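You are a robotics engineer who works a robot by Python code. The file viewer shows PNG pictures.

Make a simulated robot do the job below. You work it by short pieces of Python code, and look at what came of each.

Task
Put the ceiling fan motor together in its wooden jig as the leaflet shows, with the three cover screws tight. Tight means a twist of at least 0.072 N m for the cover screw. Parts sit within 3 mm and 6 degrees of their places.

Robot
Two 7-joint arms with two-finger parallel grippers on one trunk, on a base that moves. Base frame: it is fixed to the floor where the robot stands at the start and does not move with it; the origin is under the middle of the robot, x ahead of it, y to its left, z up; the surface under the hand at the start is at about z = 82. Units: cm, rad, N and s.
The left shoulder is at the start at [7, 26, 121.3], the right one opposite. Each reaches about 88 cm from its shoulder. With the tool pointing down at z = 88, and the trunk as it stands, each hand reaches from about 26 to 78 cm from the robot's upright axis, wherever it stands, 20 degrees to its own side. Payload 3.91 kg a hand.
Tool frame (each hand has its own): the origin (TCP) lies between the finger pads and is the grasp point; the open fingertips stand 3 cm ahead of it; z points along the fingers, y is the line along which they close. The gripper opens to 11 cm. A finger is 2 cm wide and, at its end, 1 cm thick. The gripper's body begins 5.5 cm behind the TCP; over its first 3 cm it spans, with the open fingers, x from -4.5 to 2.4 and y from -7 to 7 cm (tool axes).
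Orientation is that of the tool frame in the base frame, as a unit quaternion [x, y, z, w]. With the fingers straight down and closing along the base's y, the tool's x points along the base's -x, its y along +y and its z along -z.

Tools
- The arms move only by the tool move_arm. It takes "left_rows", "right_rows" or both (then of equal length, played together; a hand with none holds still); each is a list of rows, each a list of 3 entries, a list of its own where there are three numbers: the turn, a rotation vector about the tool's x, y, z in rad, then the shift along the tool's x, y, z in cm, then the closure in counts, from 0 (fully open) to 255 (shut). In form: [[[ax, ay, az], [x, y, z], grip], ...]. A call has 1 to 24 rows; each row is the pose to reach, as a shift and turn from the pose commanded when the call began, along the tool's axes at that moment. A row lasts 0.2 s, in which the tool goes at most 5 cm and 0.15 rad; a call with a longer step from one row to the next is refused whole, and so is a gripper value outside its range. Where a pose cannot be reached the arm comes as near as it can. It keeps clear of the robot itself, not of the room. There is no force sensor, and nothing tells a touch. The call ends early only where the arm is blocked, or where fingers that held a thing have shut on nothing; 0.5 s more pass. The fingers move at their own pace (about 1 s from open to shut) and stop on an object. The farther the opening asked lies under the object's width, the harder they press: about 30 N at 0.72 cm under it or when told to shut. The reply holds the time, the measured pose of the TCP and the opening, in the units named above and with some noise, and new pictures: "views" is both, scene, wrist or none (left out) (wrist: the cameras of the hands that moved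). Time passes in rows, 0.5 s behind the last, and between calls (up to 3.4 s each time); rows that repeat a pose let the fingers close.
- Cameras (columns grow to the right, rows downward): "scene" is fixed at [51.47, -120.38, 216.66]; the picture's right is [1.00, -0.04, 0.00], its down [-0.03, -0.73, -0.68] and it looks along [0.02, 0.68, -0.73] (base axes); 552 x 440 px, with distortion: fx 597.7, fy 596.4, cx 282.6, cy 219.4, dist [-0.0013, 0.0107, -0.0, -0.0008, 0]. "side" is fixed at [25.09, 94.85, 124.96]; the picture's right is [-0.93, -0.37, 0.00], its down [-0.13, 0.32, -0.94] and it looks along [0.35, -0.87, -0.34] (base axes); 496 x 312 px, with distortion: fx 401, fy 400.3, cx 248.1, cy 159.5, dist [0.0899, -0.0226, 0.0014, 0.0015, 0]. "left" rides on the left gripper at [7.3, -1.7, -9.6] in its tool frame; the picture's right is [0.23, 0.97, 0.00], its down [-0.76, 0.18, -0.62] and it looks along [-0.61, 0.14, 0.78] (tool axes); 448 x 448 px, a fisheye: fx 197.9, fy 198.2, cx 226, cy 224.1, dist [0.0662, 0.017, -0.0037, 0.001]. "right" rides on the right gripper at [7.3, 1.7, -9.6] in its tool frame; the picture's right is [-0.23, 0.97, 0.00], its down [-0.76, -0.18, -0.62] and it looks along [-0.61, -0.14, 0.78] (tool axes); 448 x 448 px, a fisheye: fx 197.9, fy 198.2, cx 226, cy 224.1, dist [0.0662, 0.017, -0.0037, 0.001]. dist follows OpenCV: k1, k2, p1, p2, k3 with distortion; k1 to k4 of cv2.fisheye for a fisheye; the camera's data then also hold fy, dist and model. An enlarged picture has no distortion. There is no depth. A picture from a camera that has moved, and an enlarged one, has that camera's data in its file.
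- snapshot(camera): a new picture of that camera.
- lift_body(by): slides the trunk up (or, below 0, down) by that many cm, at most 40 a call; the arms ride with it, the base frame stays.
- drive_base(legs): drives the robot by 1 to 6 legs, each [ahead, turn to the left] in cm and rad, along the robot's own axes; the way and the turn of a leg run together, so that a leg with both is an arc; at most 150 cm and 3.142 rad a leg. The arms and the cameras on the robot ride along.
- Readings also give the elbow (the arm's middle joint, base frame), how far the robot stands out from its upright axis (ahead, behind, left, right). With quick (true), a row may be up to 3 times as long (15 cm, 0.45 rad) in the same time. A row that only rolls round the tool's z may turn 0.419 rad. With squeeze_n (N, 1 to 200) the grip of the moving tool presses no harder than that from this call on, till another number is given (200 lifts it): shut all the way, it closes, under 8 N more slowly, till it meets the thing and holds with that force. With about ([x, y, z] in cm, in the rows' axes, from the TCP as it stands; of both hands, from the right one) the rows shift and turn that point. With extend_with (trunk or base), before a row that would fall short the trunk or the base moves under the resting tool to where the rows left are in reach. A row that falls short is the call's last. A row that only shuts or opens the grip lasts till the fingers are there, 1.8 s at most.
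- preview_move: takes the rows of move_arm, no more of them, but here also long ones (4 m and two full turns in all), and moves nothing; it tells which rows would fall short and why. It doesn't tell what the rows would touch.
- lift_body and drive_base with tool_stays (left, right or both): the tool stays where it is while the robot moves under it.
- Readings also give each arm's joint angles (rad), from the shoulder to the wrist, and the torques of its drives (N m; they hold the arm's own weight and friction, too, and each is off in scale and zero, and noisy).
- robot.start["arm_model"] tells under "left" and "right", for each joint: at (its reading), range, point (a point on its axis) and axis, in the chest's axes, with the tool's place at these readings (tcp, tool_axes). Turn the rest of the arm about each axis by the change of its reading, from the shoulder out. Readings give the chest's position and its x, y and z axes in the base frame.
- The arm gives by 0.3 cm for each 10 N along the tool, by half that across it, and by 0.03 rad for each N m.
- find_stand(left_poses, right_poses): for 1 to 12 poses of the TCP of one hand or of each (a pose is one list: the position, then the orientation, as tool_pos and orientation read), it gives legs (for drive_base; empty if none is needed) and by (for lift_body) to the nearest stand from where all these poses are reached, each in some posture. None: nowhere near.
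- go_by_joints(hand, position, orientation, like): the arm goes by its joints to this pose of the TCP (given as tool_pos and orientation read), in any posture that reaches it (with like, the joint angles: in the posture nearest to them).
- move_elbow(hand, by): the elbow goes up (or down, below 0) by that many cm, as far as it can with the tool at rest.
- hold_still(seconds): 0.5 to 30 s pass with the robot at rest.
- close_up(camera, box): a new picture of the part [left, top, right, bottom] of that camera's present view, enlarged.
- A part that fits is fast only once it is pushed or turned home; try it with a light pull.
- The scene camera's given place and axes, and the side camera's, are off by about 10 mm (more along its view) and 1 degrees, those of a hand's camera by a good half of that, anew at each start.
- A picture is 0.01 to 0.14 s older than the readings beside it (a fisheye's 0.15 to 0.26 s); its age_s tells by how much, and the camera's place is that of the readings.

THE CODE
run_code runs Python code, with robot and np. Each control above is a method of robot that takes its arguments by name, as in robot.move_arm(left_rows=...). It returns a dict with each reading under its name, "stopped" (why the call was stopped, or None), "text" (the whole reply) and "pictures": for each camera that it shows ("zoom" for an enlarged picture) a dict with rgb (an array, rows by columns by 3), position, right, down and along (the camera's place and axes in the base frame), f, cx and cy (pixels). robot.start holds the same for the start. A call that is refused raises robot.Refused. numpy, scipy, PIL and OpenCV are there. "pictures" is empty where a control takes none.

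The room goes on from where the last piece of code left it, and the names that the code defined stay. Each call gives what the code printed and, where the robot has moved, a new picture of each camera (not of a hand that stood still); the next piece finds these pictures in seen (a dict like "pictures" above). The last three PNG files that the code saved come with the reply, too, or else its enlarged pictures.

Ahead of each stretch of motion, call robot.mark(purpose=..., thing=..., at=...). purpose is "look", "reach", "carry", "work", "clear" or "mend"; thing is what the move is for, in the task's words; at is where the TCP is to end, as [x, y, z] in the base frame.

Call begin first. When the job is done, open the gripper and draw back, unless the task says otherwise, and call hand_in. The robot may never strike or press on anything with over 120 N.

Request:
begin()

```text
The code runs in /workdir/runs/start0.
clock: 0.0
left_tool_pos: [59.07, 14.21, 106.93]
left_orientation: [0.0, 1.0, 0.0, -0.001]
left_opening: 11.03
left_joint angles: [1.944, 0.223, -1.859, 1.344, -1.459, 0.398, 2.66]
left_joint torques: [22.67, -1.7, 6.6, -4.5, 0.44, -0.08, 0.35]
left_elbow: [42.28, 31.44, 134.08]
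right_tool_pos: [55.76, -28.41, 110.8]
right_orientation: [0.0, 1.0, 0.0, 0.0]
right_opening: 11.0
right_joint angles: [2.114, 0.545, -1.979, 1.583, -1.459, 0.457, 2.538]
right_joint torques: [20.88, -3.22, 6.74, -2.15, -0.05, 0.05, 0.23]
right_elbow: [36.62, -43.22, 137.99]
trunk travel left (down, up): [-72.3, 21.7]
robot x, y, heading: [-0.09, -0.11, 0.003]
stands out: [64.2, 28.4, 39.2, 51.2]
chest position: [0.03, 0.04, 121.43]
chest axes: [[1.0, 0.0, -0.0002], [0.0, 1.0, 0.0], [0.0002, 0.0, 1.0]]
at 0 s; pictures: scene, right, left, side
```

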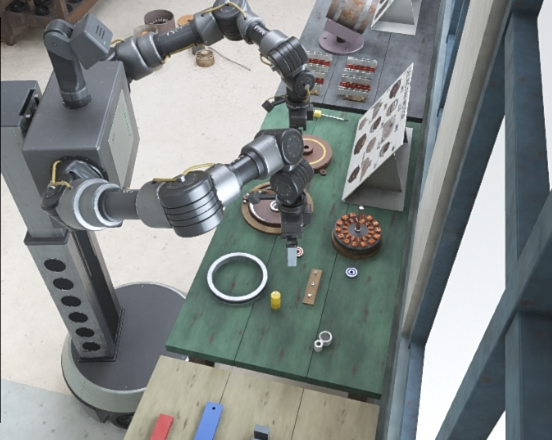

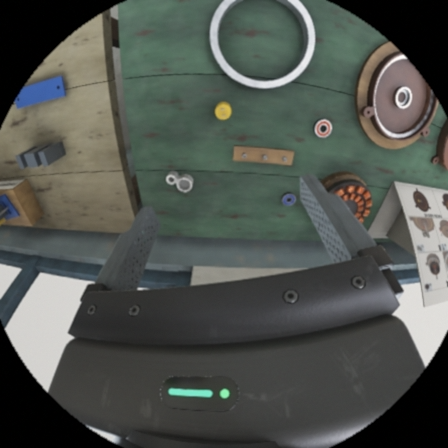

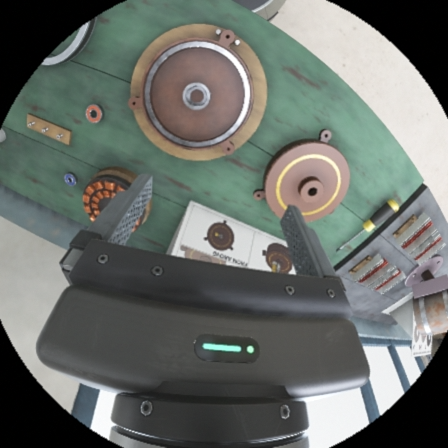

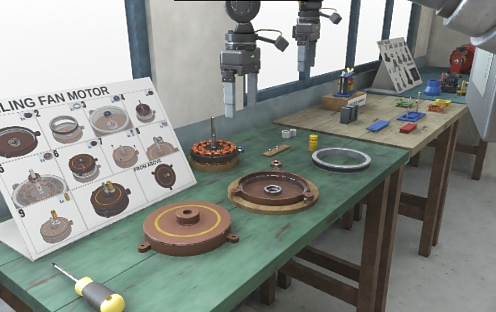

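```python
from PIL import Image
print(robot.start.keys())
print(robot.start['arm_model'])
def save(p,name):
    Image.fromarray(p['rgb'] if isinstance(p,dict) else p).save(name)
r=robot.close_up(camera='side',box=[0,70,200,270]); save(r['pictures']['zoom'],'a.png')
print({k:v for k,v in r['pictures']['zoom'].items() if k!='rgb'}, r['pictures']['zoom']['rgb'].shape)
r=robot.close_up(camera='side',box=[0,90,90,180]); save(r['pictures']['zoom'],'b.png')
r=robot.close_up(camera='side',box=[80,80,170,170]); save(r['pictures']['zoom'],'c.png')
print(r['text'])
```

```text
dict_keys(['stopped', 'text', 'clock', 'left_tool_pos', 'left_orientation', 'left_opening', 'left_joint angles', 'left_joint torques', 'left_elbow', 'right_tool_pos', 'right_orientation', 'right_opening', 'right_joint angles', 'right_joint torques', 'right_elbow', 'trunk travel left (down, up)', 'robot x, y, heading', 'stands out', 'chest position', 'chest axes', 'pictures', 'arm_model'])
{'left': {'at': [1.9436, 0.22393, -1.85825, 1.3439, -1.45997, 0.39846, 2.66023], 'range': [[-1.15192, 2.96706], [-0.40143, 2.56563], [-2.56563, 2.56563], [0.03491, 2.51327], [-1.46608, 1.46608], [-2.00713, 2.00713], [-3.00197, 3.00197]], 'point': [[6.97, 18.78, 0.01], [6.97, 26.02, 0.01], [17.28, 28.54, 4.04], [42.27, 31.52, 12.87], [56.36, 12.86, 11.72], [59.03, 14.25, 4.57], [59.03, 14.25, -0.93]], 'axis': [[0.0, -1.0, 0.0], [-0.3644, 0.0, 0.9312], [-0.908, -0.222, -0.3553], [0.2908, 0.2765, -0.916], [-0.8169, -0.4267, -0.3882], [-0.4629, 0.8864, -0.0002], [-0.0002, 0.0001, 1.0]], 'slides': [False, False, False, False, False, False, False], 'tcp': [59.04, 14.25, -14.43], 'tool_axes': [[-1.0, 0.0001, -0.0002], [0.0001, 1.0, -0.0001], [0.0002, -0.0001, -1.0]]}, 'right': {'at': [2.11394, 0.54507, -1.97938, 1.58232, -1.45997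, 0.45658, 2.53806], 'range': [[-1.15192, 2.96706], [-0.40143, 2.56563], [-2.56563, 2.56563], [0.03491, 2.51327], [-1.46608, 1.46608], [-2.00713, 2.00713], [-3.00197, 3.00197]], 'point': [[6.97, -18.78, 0.01], [6.97, -26.01, 0.01], [15.28, -31.9, 5.03], [36.57, -43.2, 16.45], [52.88, -26.43, 15.51], [55.7, -28.37, 8.55], [55.7, -28.37, 3.05]], 'axis': [[0.0, -1.0, 0.0], [0.517, 0.0, -0.856], [0.732, -0.5185, 0.4421], [-0.2981, 0.3397, 0.892], [0.739, -0.5094, 0.4409], [0.5675, 0.8234, 0.0001], [0.0001, 0.0, -1.0]], 'slides': [False, False, False, False, False, False, False], 'tcp': [55.7, -28.37, -10.45], 'tool_axes': [[-1.0, 0.0, -0.0001], [0.0, 1.0, 0.0], [0.0001, 0.0, -1.0]]}}
{'position': array([ 25.09,  94.85, 124.96]), 'right': array([-0.928 , -0.3726,  0.    ]), 'down': array([-0.1281,  0.3191, -0.939 ]), 'along': array([ 0.3498, -0.8714, -0.3438]), 'f': 627.8, 'cx': 392.7, 'cy': 139.6, 'age_s': 0.048} (312, 496, 3)
3.48 times; it has an f, cx and cy of its own
at 0 s; pictures: a.png, b.png, c.png
```

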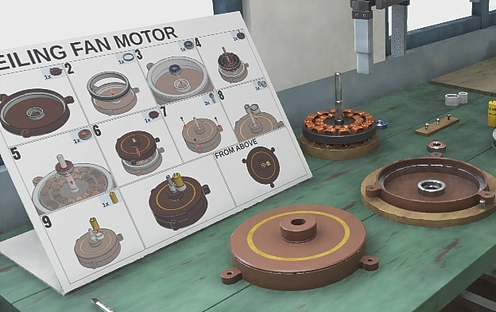

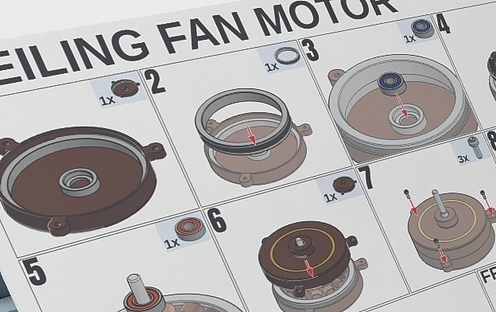

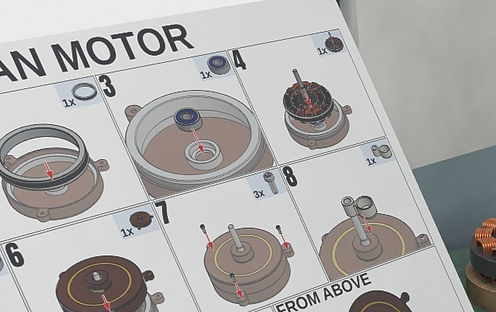

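```python
import cv2
def zoom(cam,box,name=None,scale=2):
    r=robot.close_up(camera=cam,box=box); p=r['pictures']['zoom']
    if name:
        im=cv2.resize(p['rgb'],None,fx=scale,fy=scale,interpolation=cv2.INTER_CUBIC)
        save(im,name)
    return p
a=zoom('side',[0,160,90,215],'a.png')
b=zoom('side',[15,200,105,260],'b.png')
c=zoom('side',[80,170,150,230],'c.png')
```

```text
at 0 s; pictures: a.png, b.png, c.png
```

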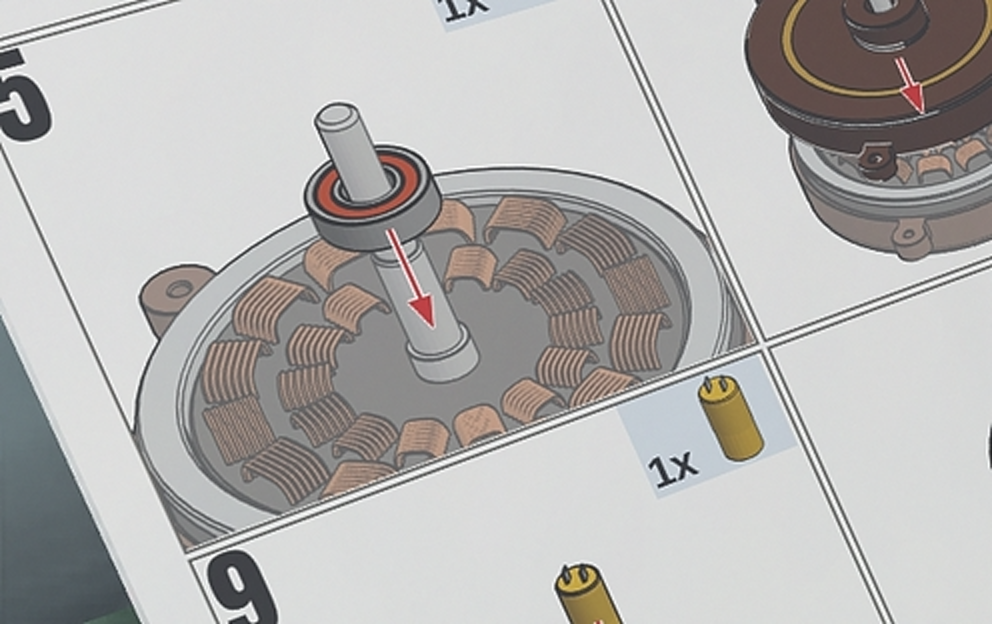

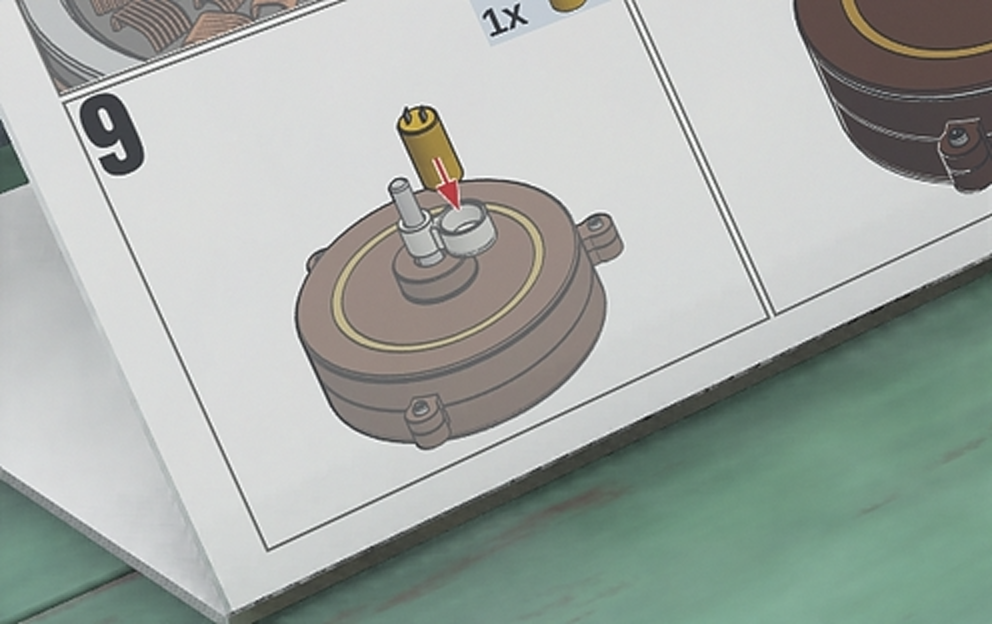

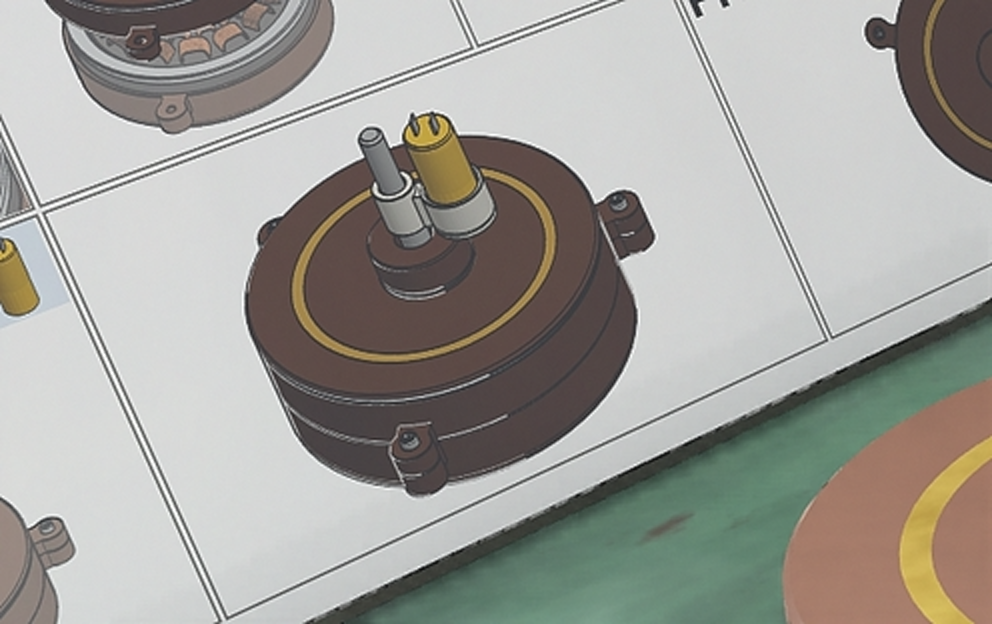

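```python
a=zoom('side',[130,155,200,200],'a.png')
b=zoom('side',[105,122,185,172],'b.png')
c=zoom('side',[85,88,165,138],'c.png')
```

```text
at 0 s; pictures: a.png, b.png, c.png
```

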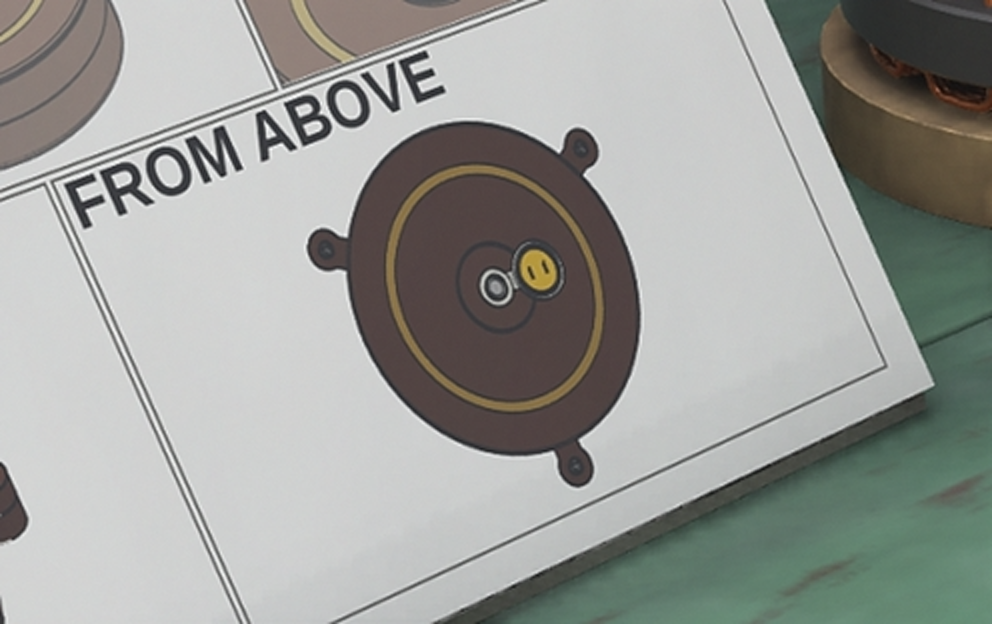

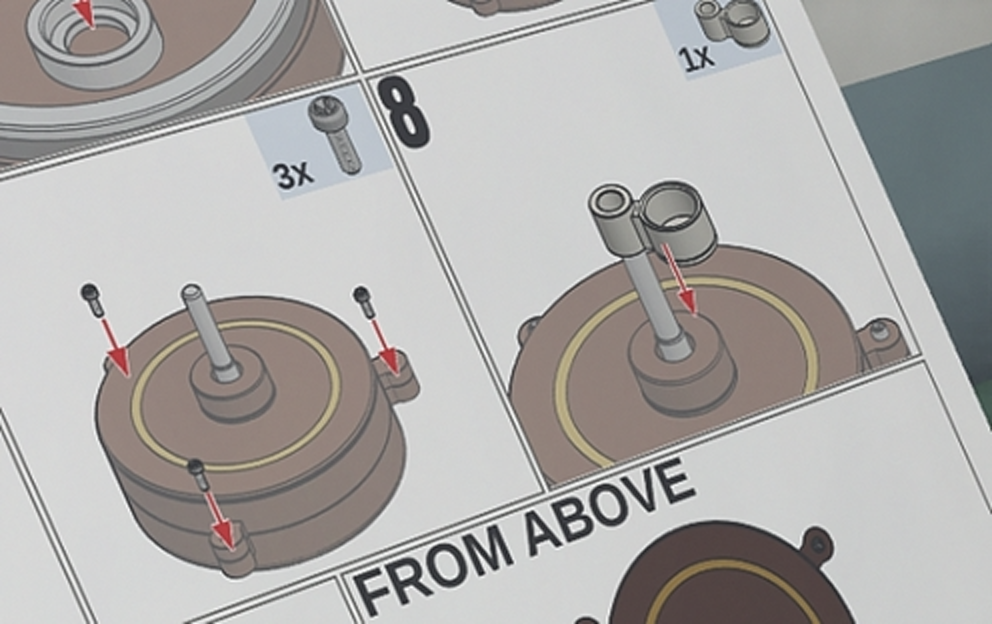

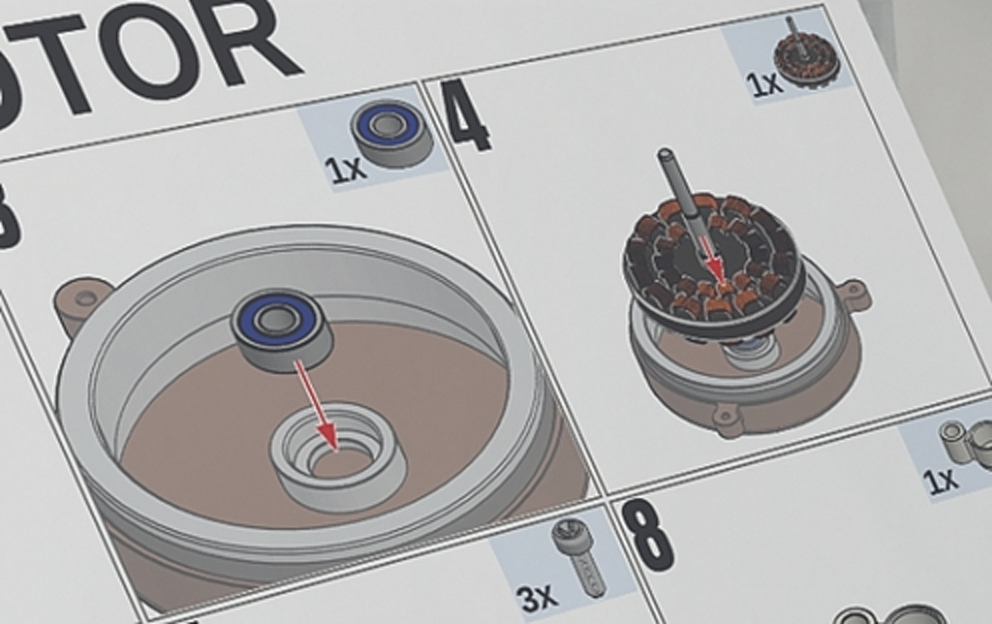

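```python
a=zoom('side',[220,155,325,220],'a.png')
b=zoom('side',[180,110,270,175],'b.png')
c=zoom('side',[255,120,375,180],'c.png')
```

```text
at 0 s; pictures: a.png, b.png, c.png
```

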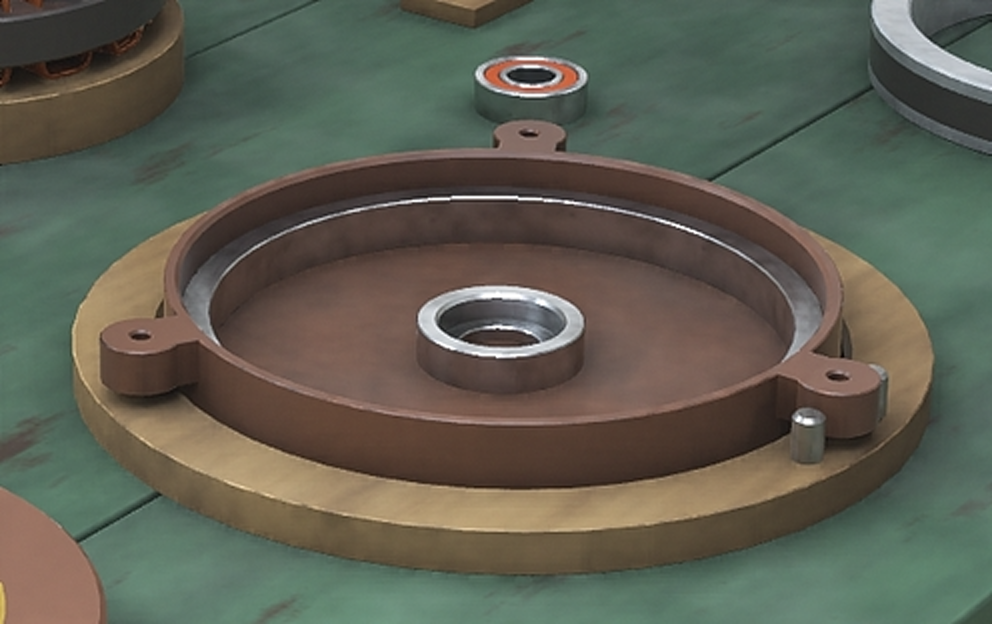

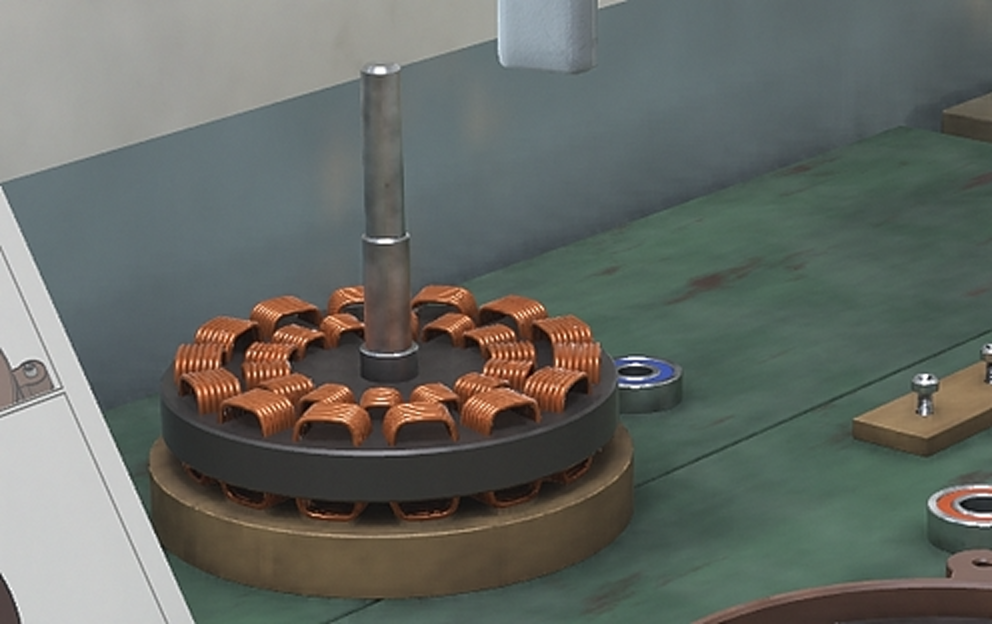

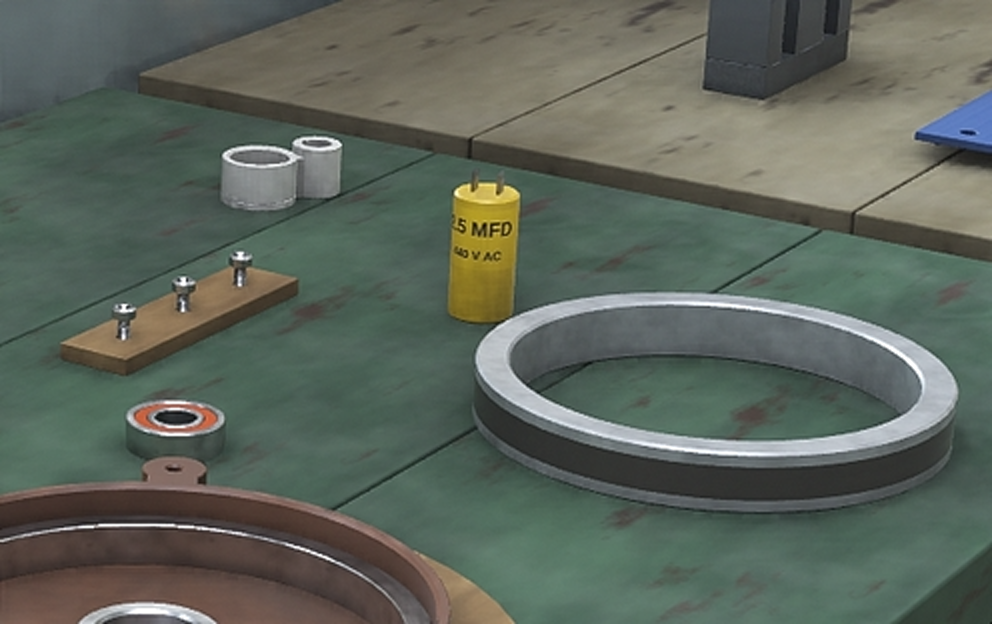

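```python
a=zoom('side',[130,190,245,265],'a.png')
b=zoom('side',[40,250,135,312],'b.png')
c=zoom('side',[0,100,100,165],'c.png')
```

```text
at 0 s; pictures: a.png, b.png, c.png
```

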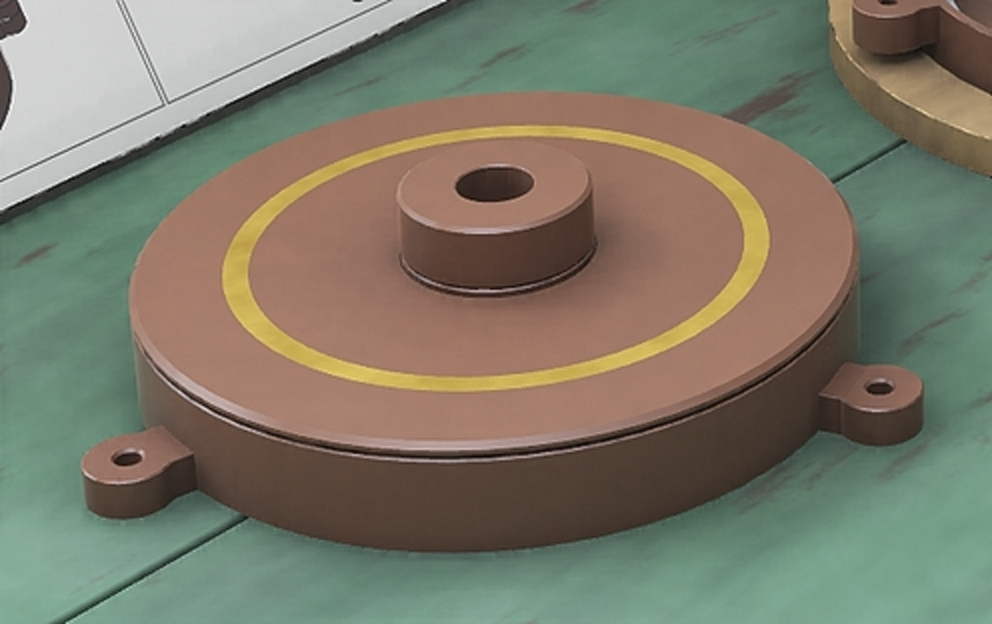

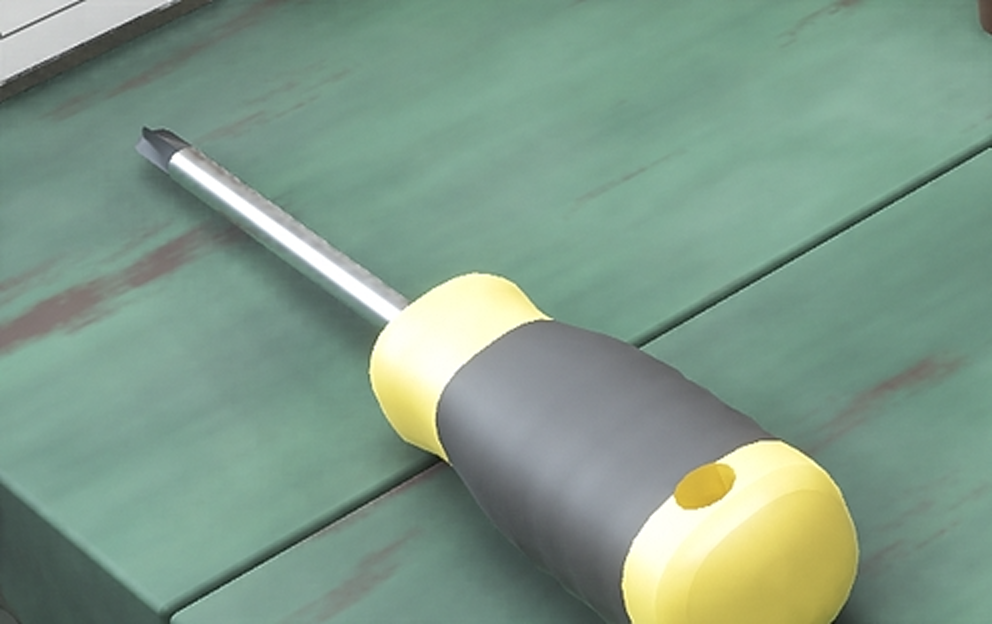

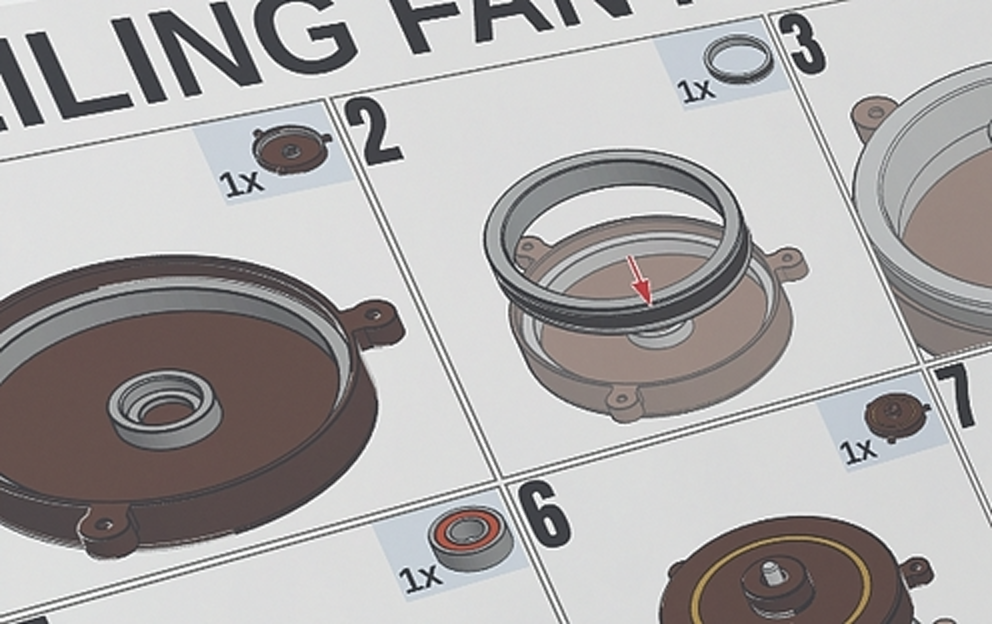

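```python
a=zoom('scene',[195,230,345,360],'a.png')
b=zoom('scene',[290,190,400,290],'b.png')
c=zoom('scene',[230,100,380,245],'c.png')
```

```text
at 0 s; pictures: a.png, b.png, c.png
```

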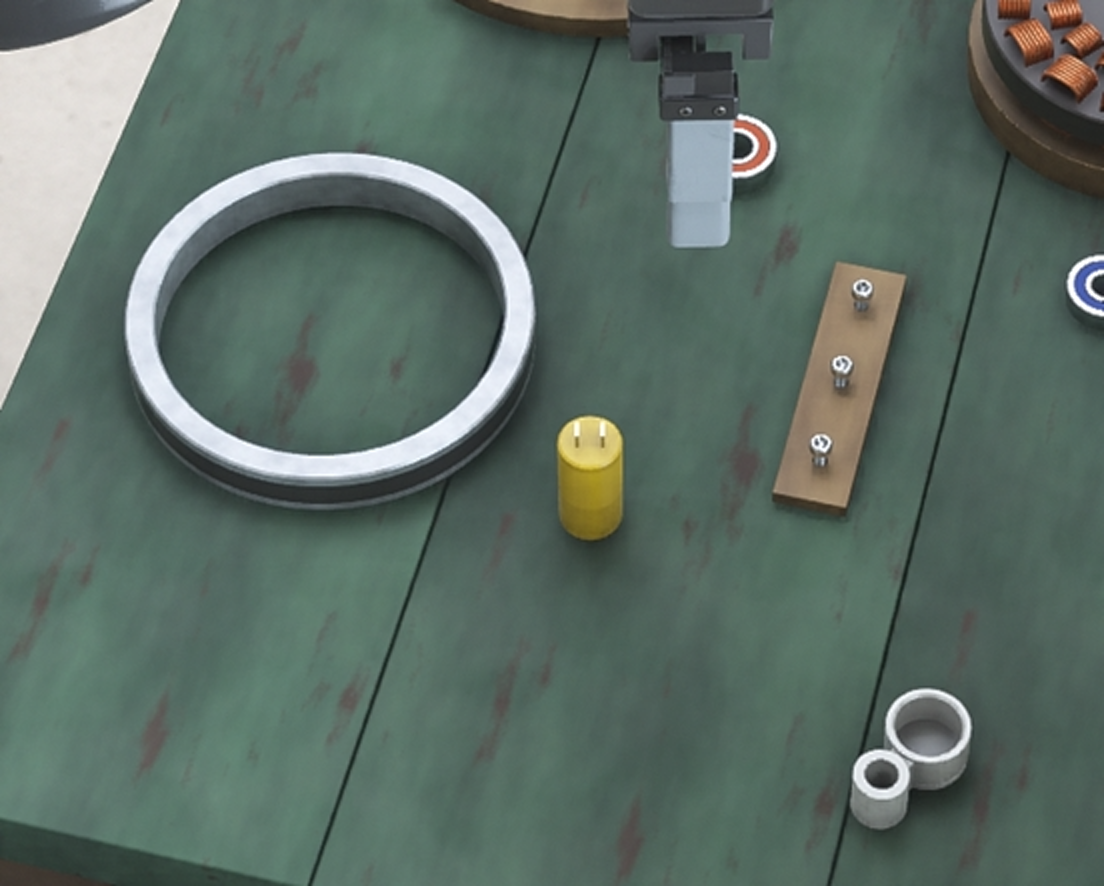

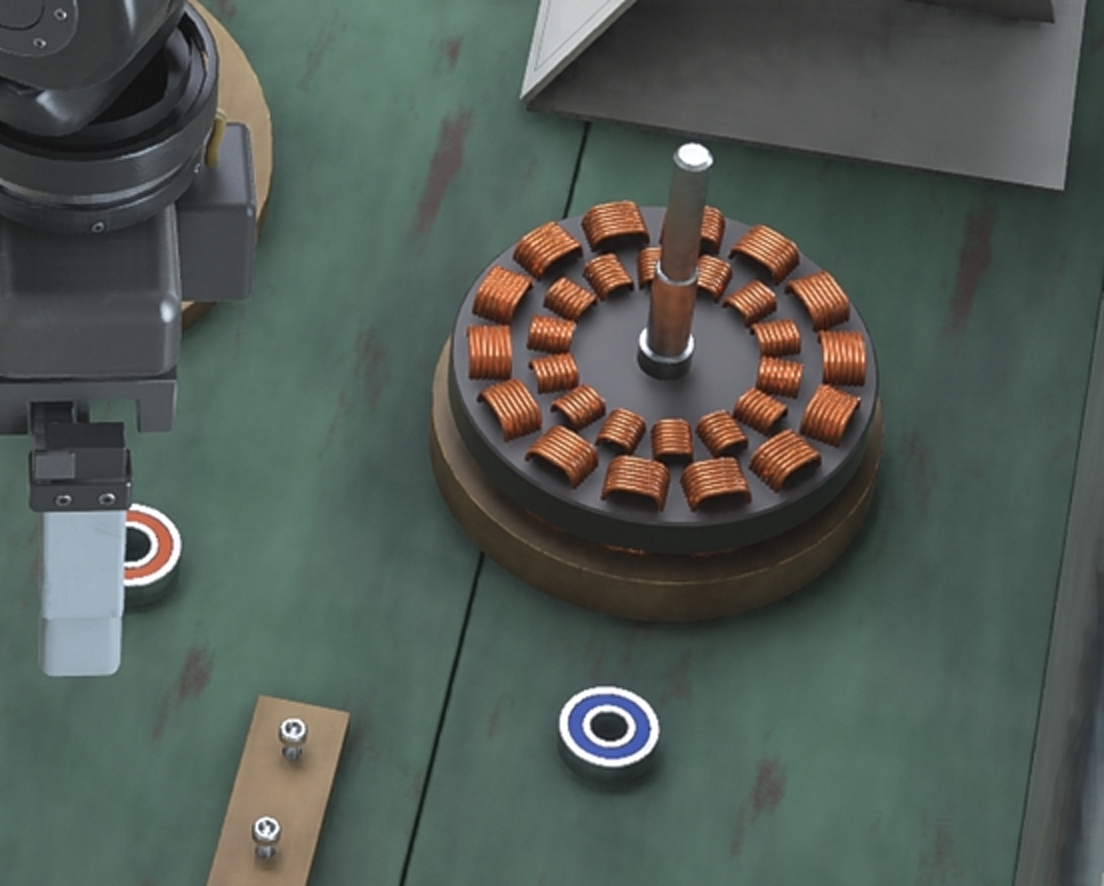

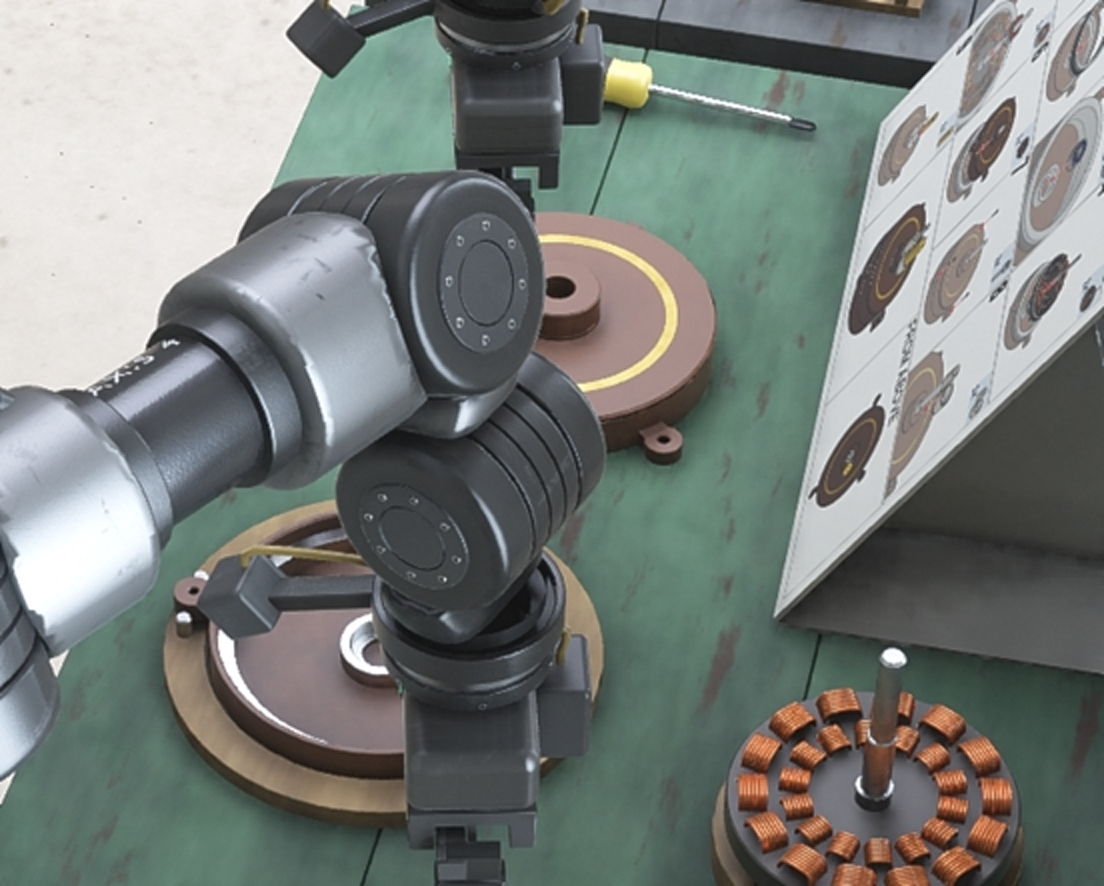

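```python
def info(p): return {k:(np.round(v,4).tolist() if isinstance(v,np.ndarray) else v) for k,v in p.items() if k!='rgb'}
for k,p in robot.start['pictures'].items(): print(k,info(p))
a=zoom('left',[120,15,275,170],'a.png'); print(info(a),a['rgb'].shape)
b=zoom('left',[245,120,360,235],'b.png'); print(info(b))
c=zoom('left',[325,180,415,270],'c.png'); print(info(c))
```

```text
scene {'position': [51.47, -120.38, 216.66], 'right': [0.9994, -0.0351, 0.0], 'down': [-0.0256, -0.7294, -0.6836], 'along': [0.024, 0.6832, -0.7298], 'f': 597.7, 'cx': 282.6, 'cy': 219.4, 'fy': 596.4, 'dist': [-0.0013, 0.0107, -0.0, -0.0008, 0.0], 'model': 'radial', 'age_s': 0.04}
right {'position': [48.53, -26.56, 120.47], 'right': [0.2282, 0.9737, -0.0003], 'down': [0.762, -0.1783, 0.6226], 'along': [0.6061, -0.1422, -0.7825], 'f': 197.9, 'cx': 226.0, 'cy': 224.1, 'fy': 198.2, 'dist': [0.0662, 0.017, -0.0037, 0.001], 'model': 'fisheye', 'age_s': 0.215}
left {'position': [51.67, 12.6, 116.33], 'right': [-0.2266, 0.974, 0.0008], 'down': [0.7625, 0.1769, 0.6222], 'along': [0.606, 0.1416, -0.7828], 'f': 197.9, 'cx': 226.0, 'cy': 224.1, 'fy': 198.2, 'dist': [0.0662, 0.017, -0.0037, 0.001], 'model': 'fisheye', 'age_s': 0.198}
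side {'position': [25.09, 94.85, 124.96], 'right': [-0.928, -0.3726, 0.0], 'down': [-0.1281, 0.3191, -0.939], 'along': [0.3498, -0.8714, -0.3438], 'f': 401.0, 'cx': 248.1, 'cy': 159.5, 'fy': 400.3, 'dist': [0.0899, -0.0226, 0.0014, 0.0015, 0.0], 'model': 'radial', 'age_s': 0.048}
{'position': [51.67, 12.6, 116.33], 'right': [-0.2266, 0.974, 0.0008], 'down': [0.7625, 0.1769, 0.6222], 'along': [0.606, 0.1416, -0.7828], 'f': 323.4, 'cx': 302.7, 'cy': 538.4, 'age_s': 0.198} (448, 448, 3)
{'position': [51.67, 12.6, 116.33], 'right': [-0.2266, 0.974, 0.0008], 'down': [0.7625, 0.1769, 0.6222], 'along': [0.606, 0.1416, -0.7828], 'f': 603.2, 'cx': -58.3, 'cy': 401.3, 'age_s': 0.198}
{'position': [51.67, 12.6, 116.33], 'right': [-0.2266, 0.974, 0.0008], 'down': [0.7625, 0.1769, 0.6222], 'along': [0.606, 0.1416, -0.7828], 'f': 602.7, 'cx': -323.3, 'cy': 220.0, 'age_s': 0.198}
at 0 s; pictures: a.png, b.png, c.png
```

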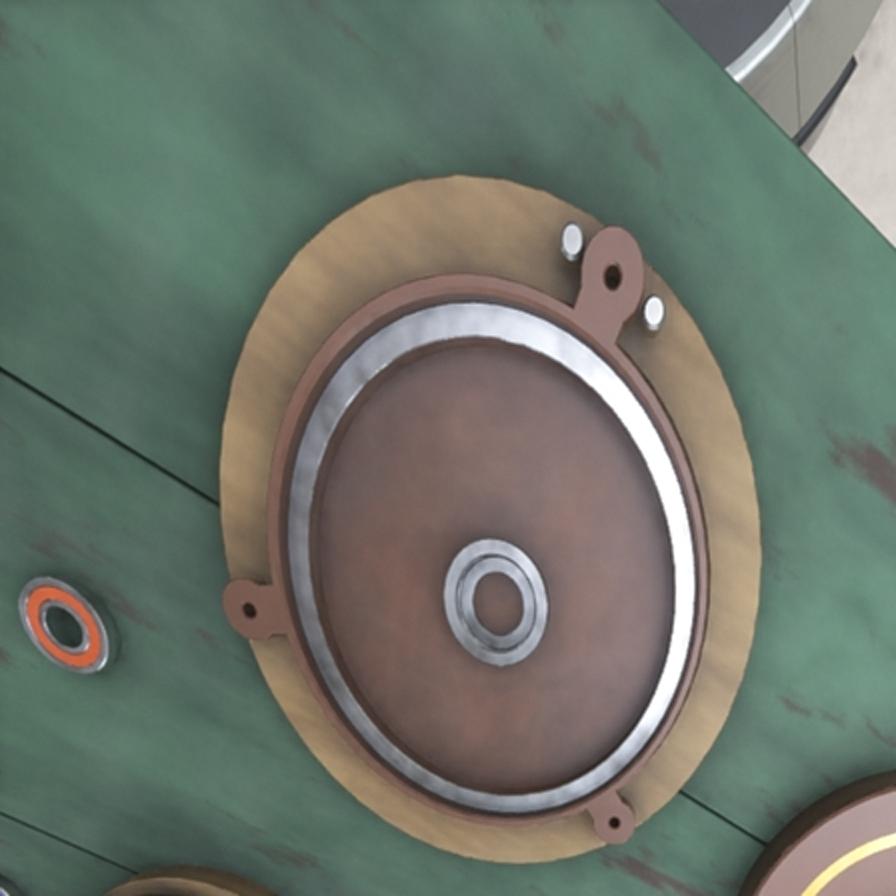

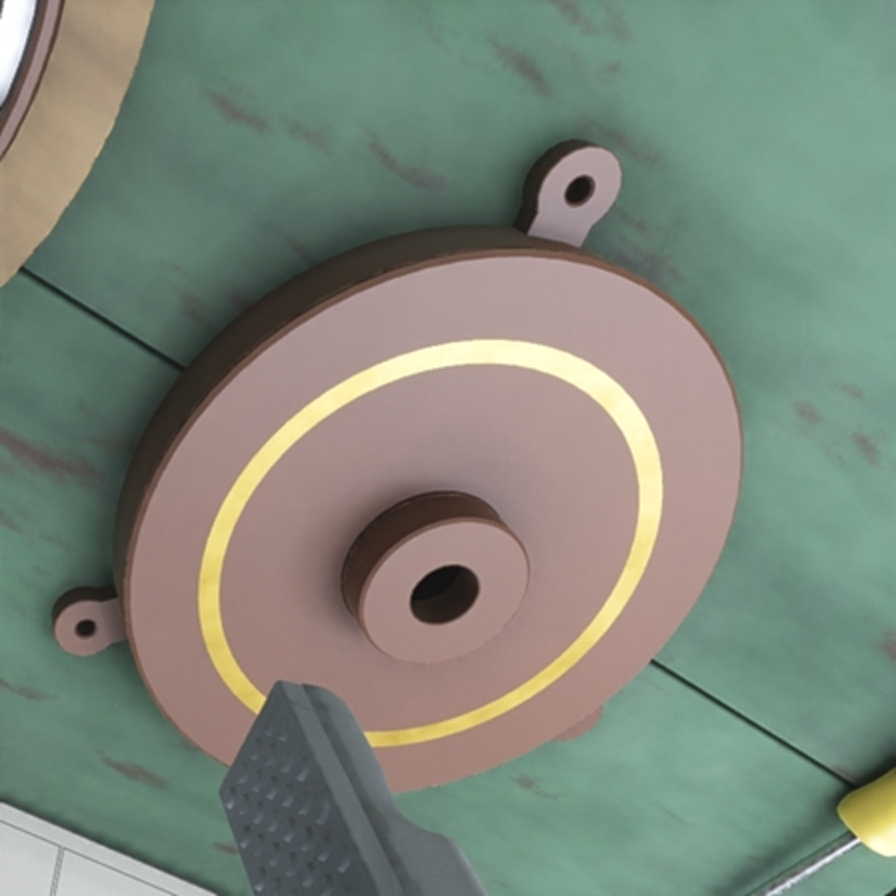

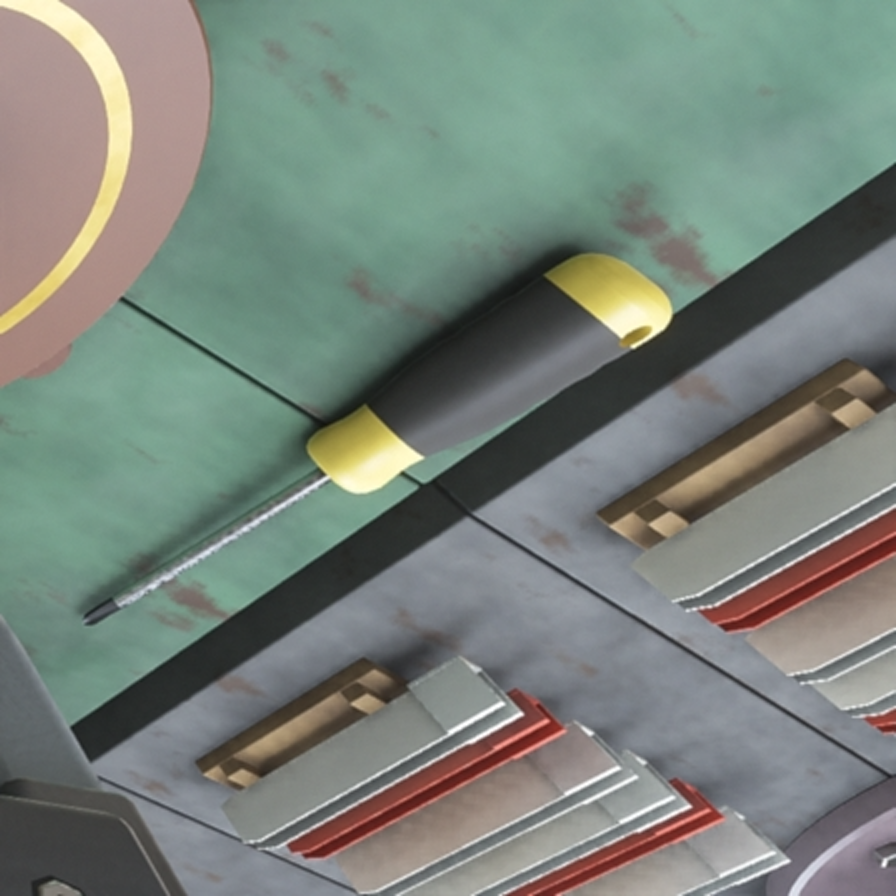

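```python
r=robot.snapshot(camera='right'); print(r.keys()); print(r['text'])
P=[]
for i in range(6):
    r=robot.snapshot(camera='right'); print(info(r['pictures']['right']))
a=zoom('right',[200,0,325,100],'a.png'); print(info(a),a['rgb'].shape)
b=zoom('right',[205,95,340,215],'b.png'); print(info(b))
c=zoom('right',[145,145,220,220],'c.png'); print(info(c))
print([m for m in dir(robot) if not m.startswith('_')])
```

```text
dict_keys(['stopped', 'text', 'taken', 'pictures'])
taken
{'position': [48.53, -26.56, 120.47], 'right': [0.2282, 0.9737, -0.0003], 'down': [0.762, -0.1783, 0.6226], 'along': [0.6061, -0.1422, -0.7825], 'f': 197.9, 'cx': 226.0, 'cy': 224.1, 'fy': 198.2, 'dist': [0.0662, 0.017, -0.0037, 0.001], 'model': 'fisheye', 'age_s': 0.215}
{'position': [48.53, -26.56, 120.47], 'right': [0.2282, 0.9737, -0.0003], 'down': [0.762, -0.1783, 0.6226], 'along': [0.6061, -0.1422, -0.7825], 'f': 197.9, 'cx': 226.0, 'cy': 224.1, 'fy': 198.2, 'dist': [0.0662, 0.017, -0.0037, 0.001], 'model': 'fisheye', 'age_s': 0.215}
{'position': [48.53, -26.56, 120.47], 'right': [0.2282, 0.9737, -0.0003], 'down': [0.762, -0.1783, 0.6226], 'along': [0.6061, -0.1422, -0.7825], 'f': 197.9, 'cx': 226.0, 'cy': 224.1, 'fy': 198.2, 'dist': [0.0662, 0.017, -0.0037, 0.001], 'model': 'fisheye', 'age_s': 0.215}
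{'position': [48.53, -26.56, 120.47], 'right': [0.2282, 0.9737, -0.0003], 'down': [0.762, -0.1783, 0.6226], 'along': [0.6061, -0.1422, -0.7825], 'f': 197.9, 'cx': 226.0, 'cy': 224.1, 'fy': 198.2, 'dist': [0.0662, 0.017, -0.0037, 0.001], 'model': 'fisheye', 'age_s': 0.215}
{'position': [48.53, -26.56, 120.47], 'right': [0.2282, 0.9737, -0.0003], 'down': [0.762, -0.1783, 0.6226], 'along': [0.6061, -0.1422, -0.7825], 'f': 197.9, 'cx': 226.0, 'cy': 224.1, 'fy': 198.2, 'dist': [0.0662, 0.017, -0.0037, 0.001], 'model': 'fisheye', 'age_s': 0.215}
{'position': [48.53, -26.56, 120.47], 'right': [0.2282, 0.9737, -0.0003], 'down': [0.762, -0.1783, 0.6226], 'along': [0.6061, -0.1422, -0.7825], 'f': 197.9, 'cx': 226.0, 'cy': 224.1, 'fy': 198.2, 'dist': [0.0662, 0.017, -0.0037, 0.001], 'model': 'fisheye', 'age_s': 0.215}
{'position': [48.53, -26.56, 120.47], 'right': [0.2282, 0.9737, -0.0003], 'down': [0.762, -0.1783, 0.6226], 'along': [0.6061, -0.1422, -0.7825], 'f': 378.8, 'cx': 103.4, 'cy': 713.9, 'age_s': 0.215} (448, 448, 3)
{'position': [48.53, -26.56, 120.47], 'right': [0.2282, 0.9737, -0.0003], 'down': [0.762, -0.1783, 0.6226], 'along': [0.6061, -0.1422, -0.7825], 'f': 533.9, 'cx': 63.8, 'cy': 453.1, 'age_s': 0.215}
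{'position': [48.53, -26.56, 120.47], 'right': [0.2282, 0.9737, -0.0003], 'down': [0.762, -0.1783, 0.6226], 'along': [0.6061, -0.1422, -0.7825], 'f': 1071.6, 'cx': 480.1, 'cy': 468.8, 'age_s': 0.215}
['Refused', 'start']
at 0 s; pictures: a.png, b.png, c.png
```

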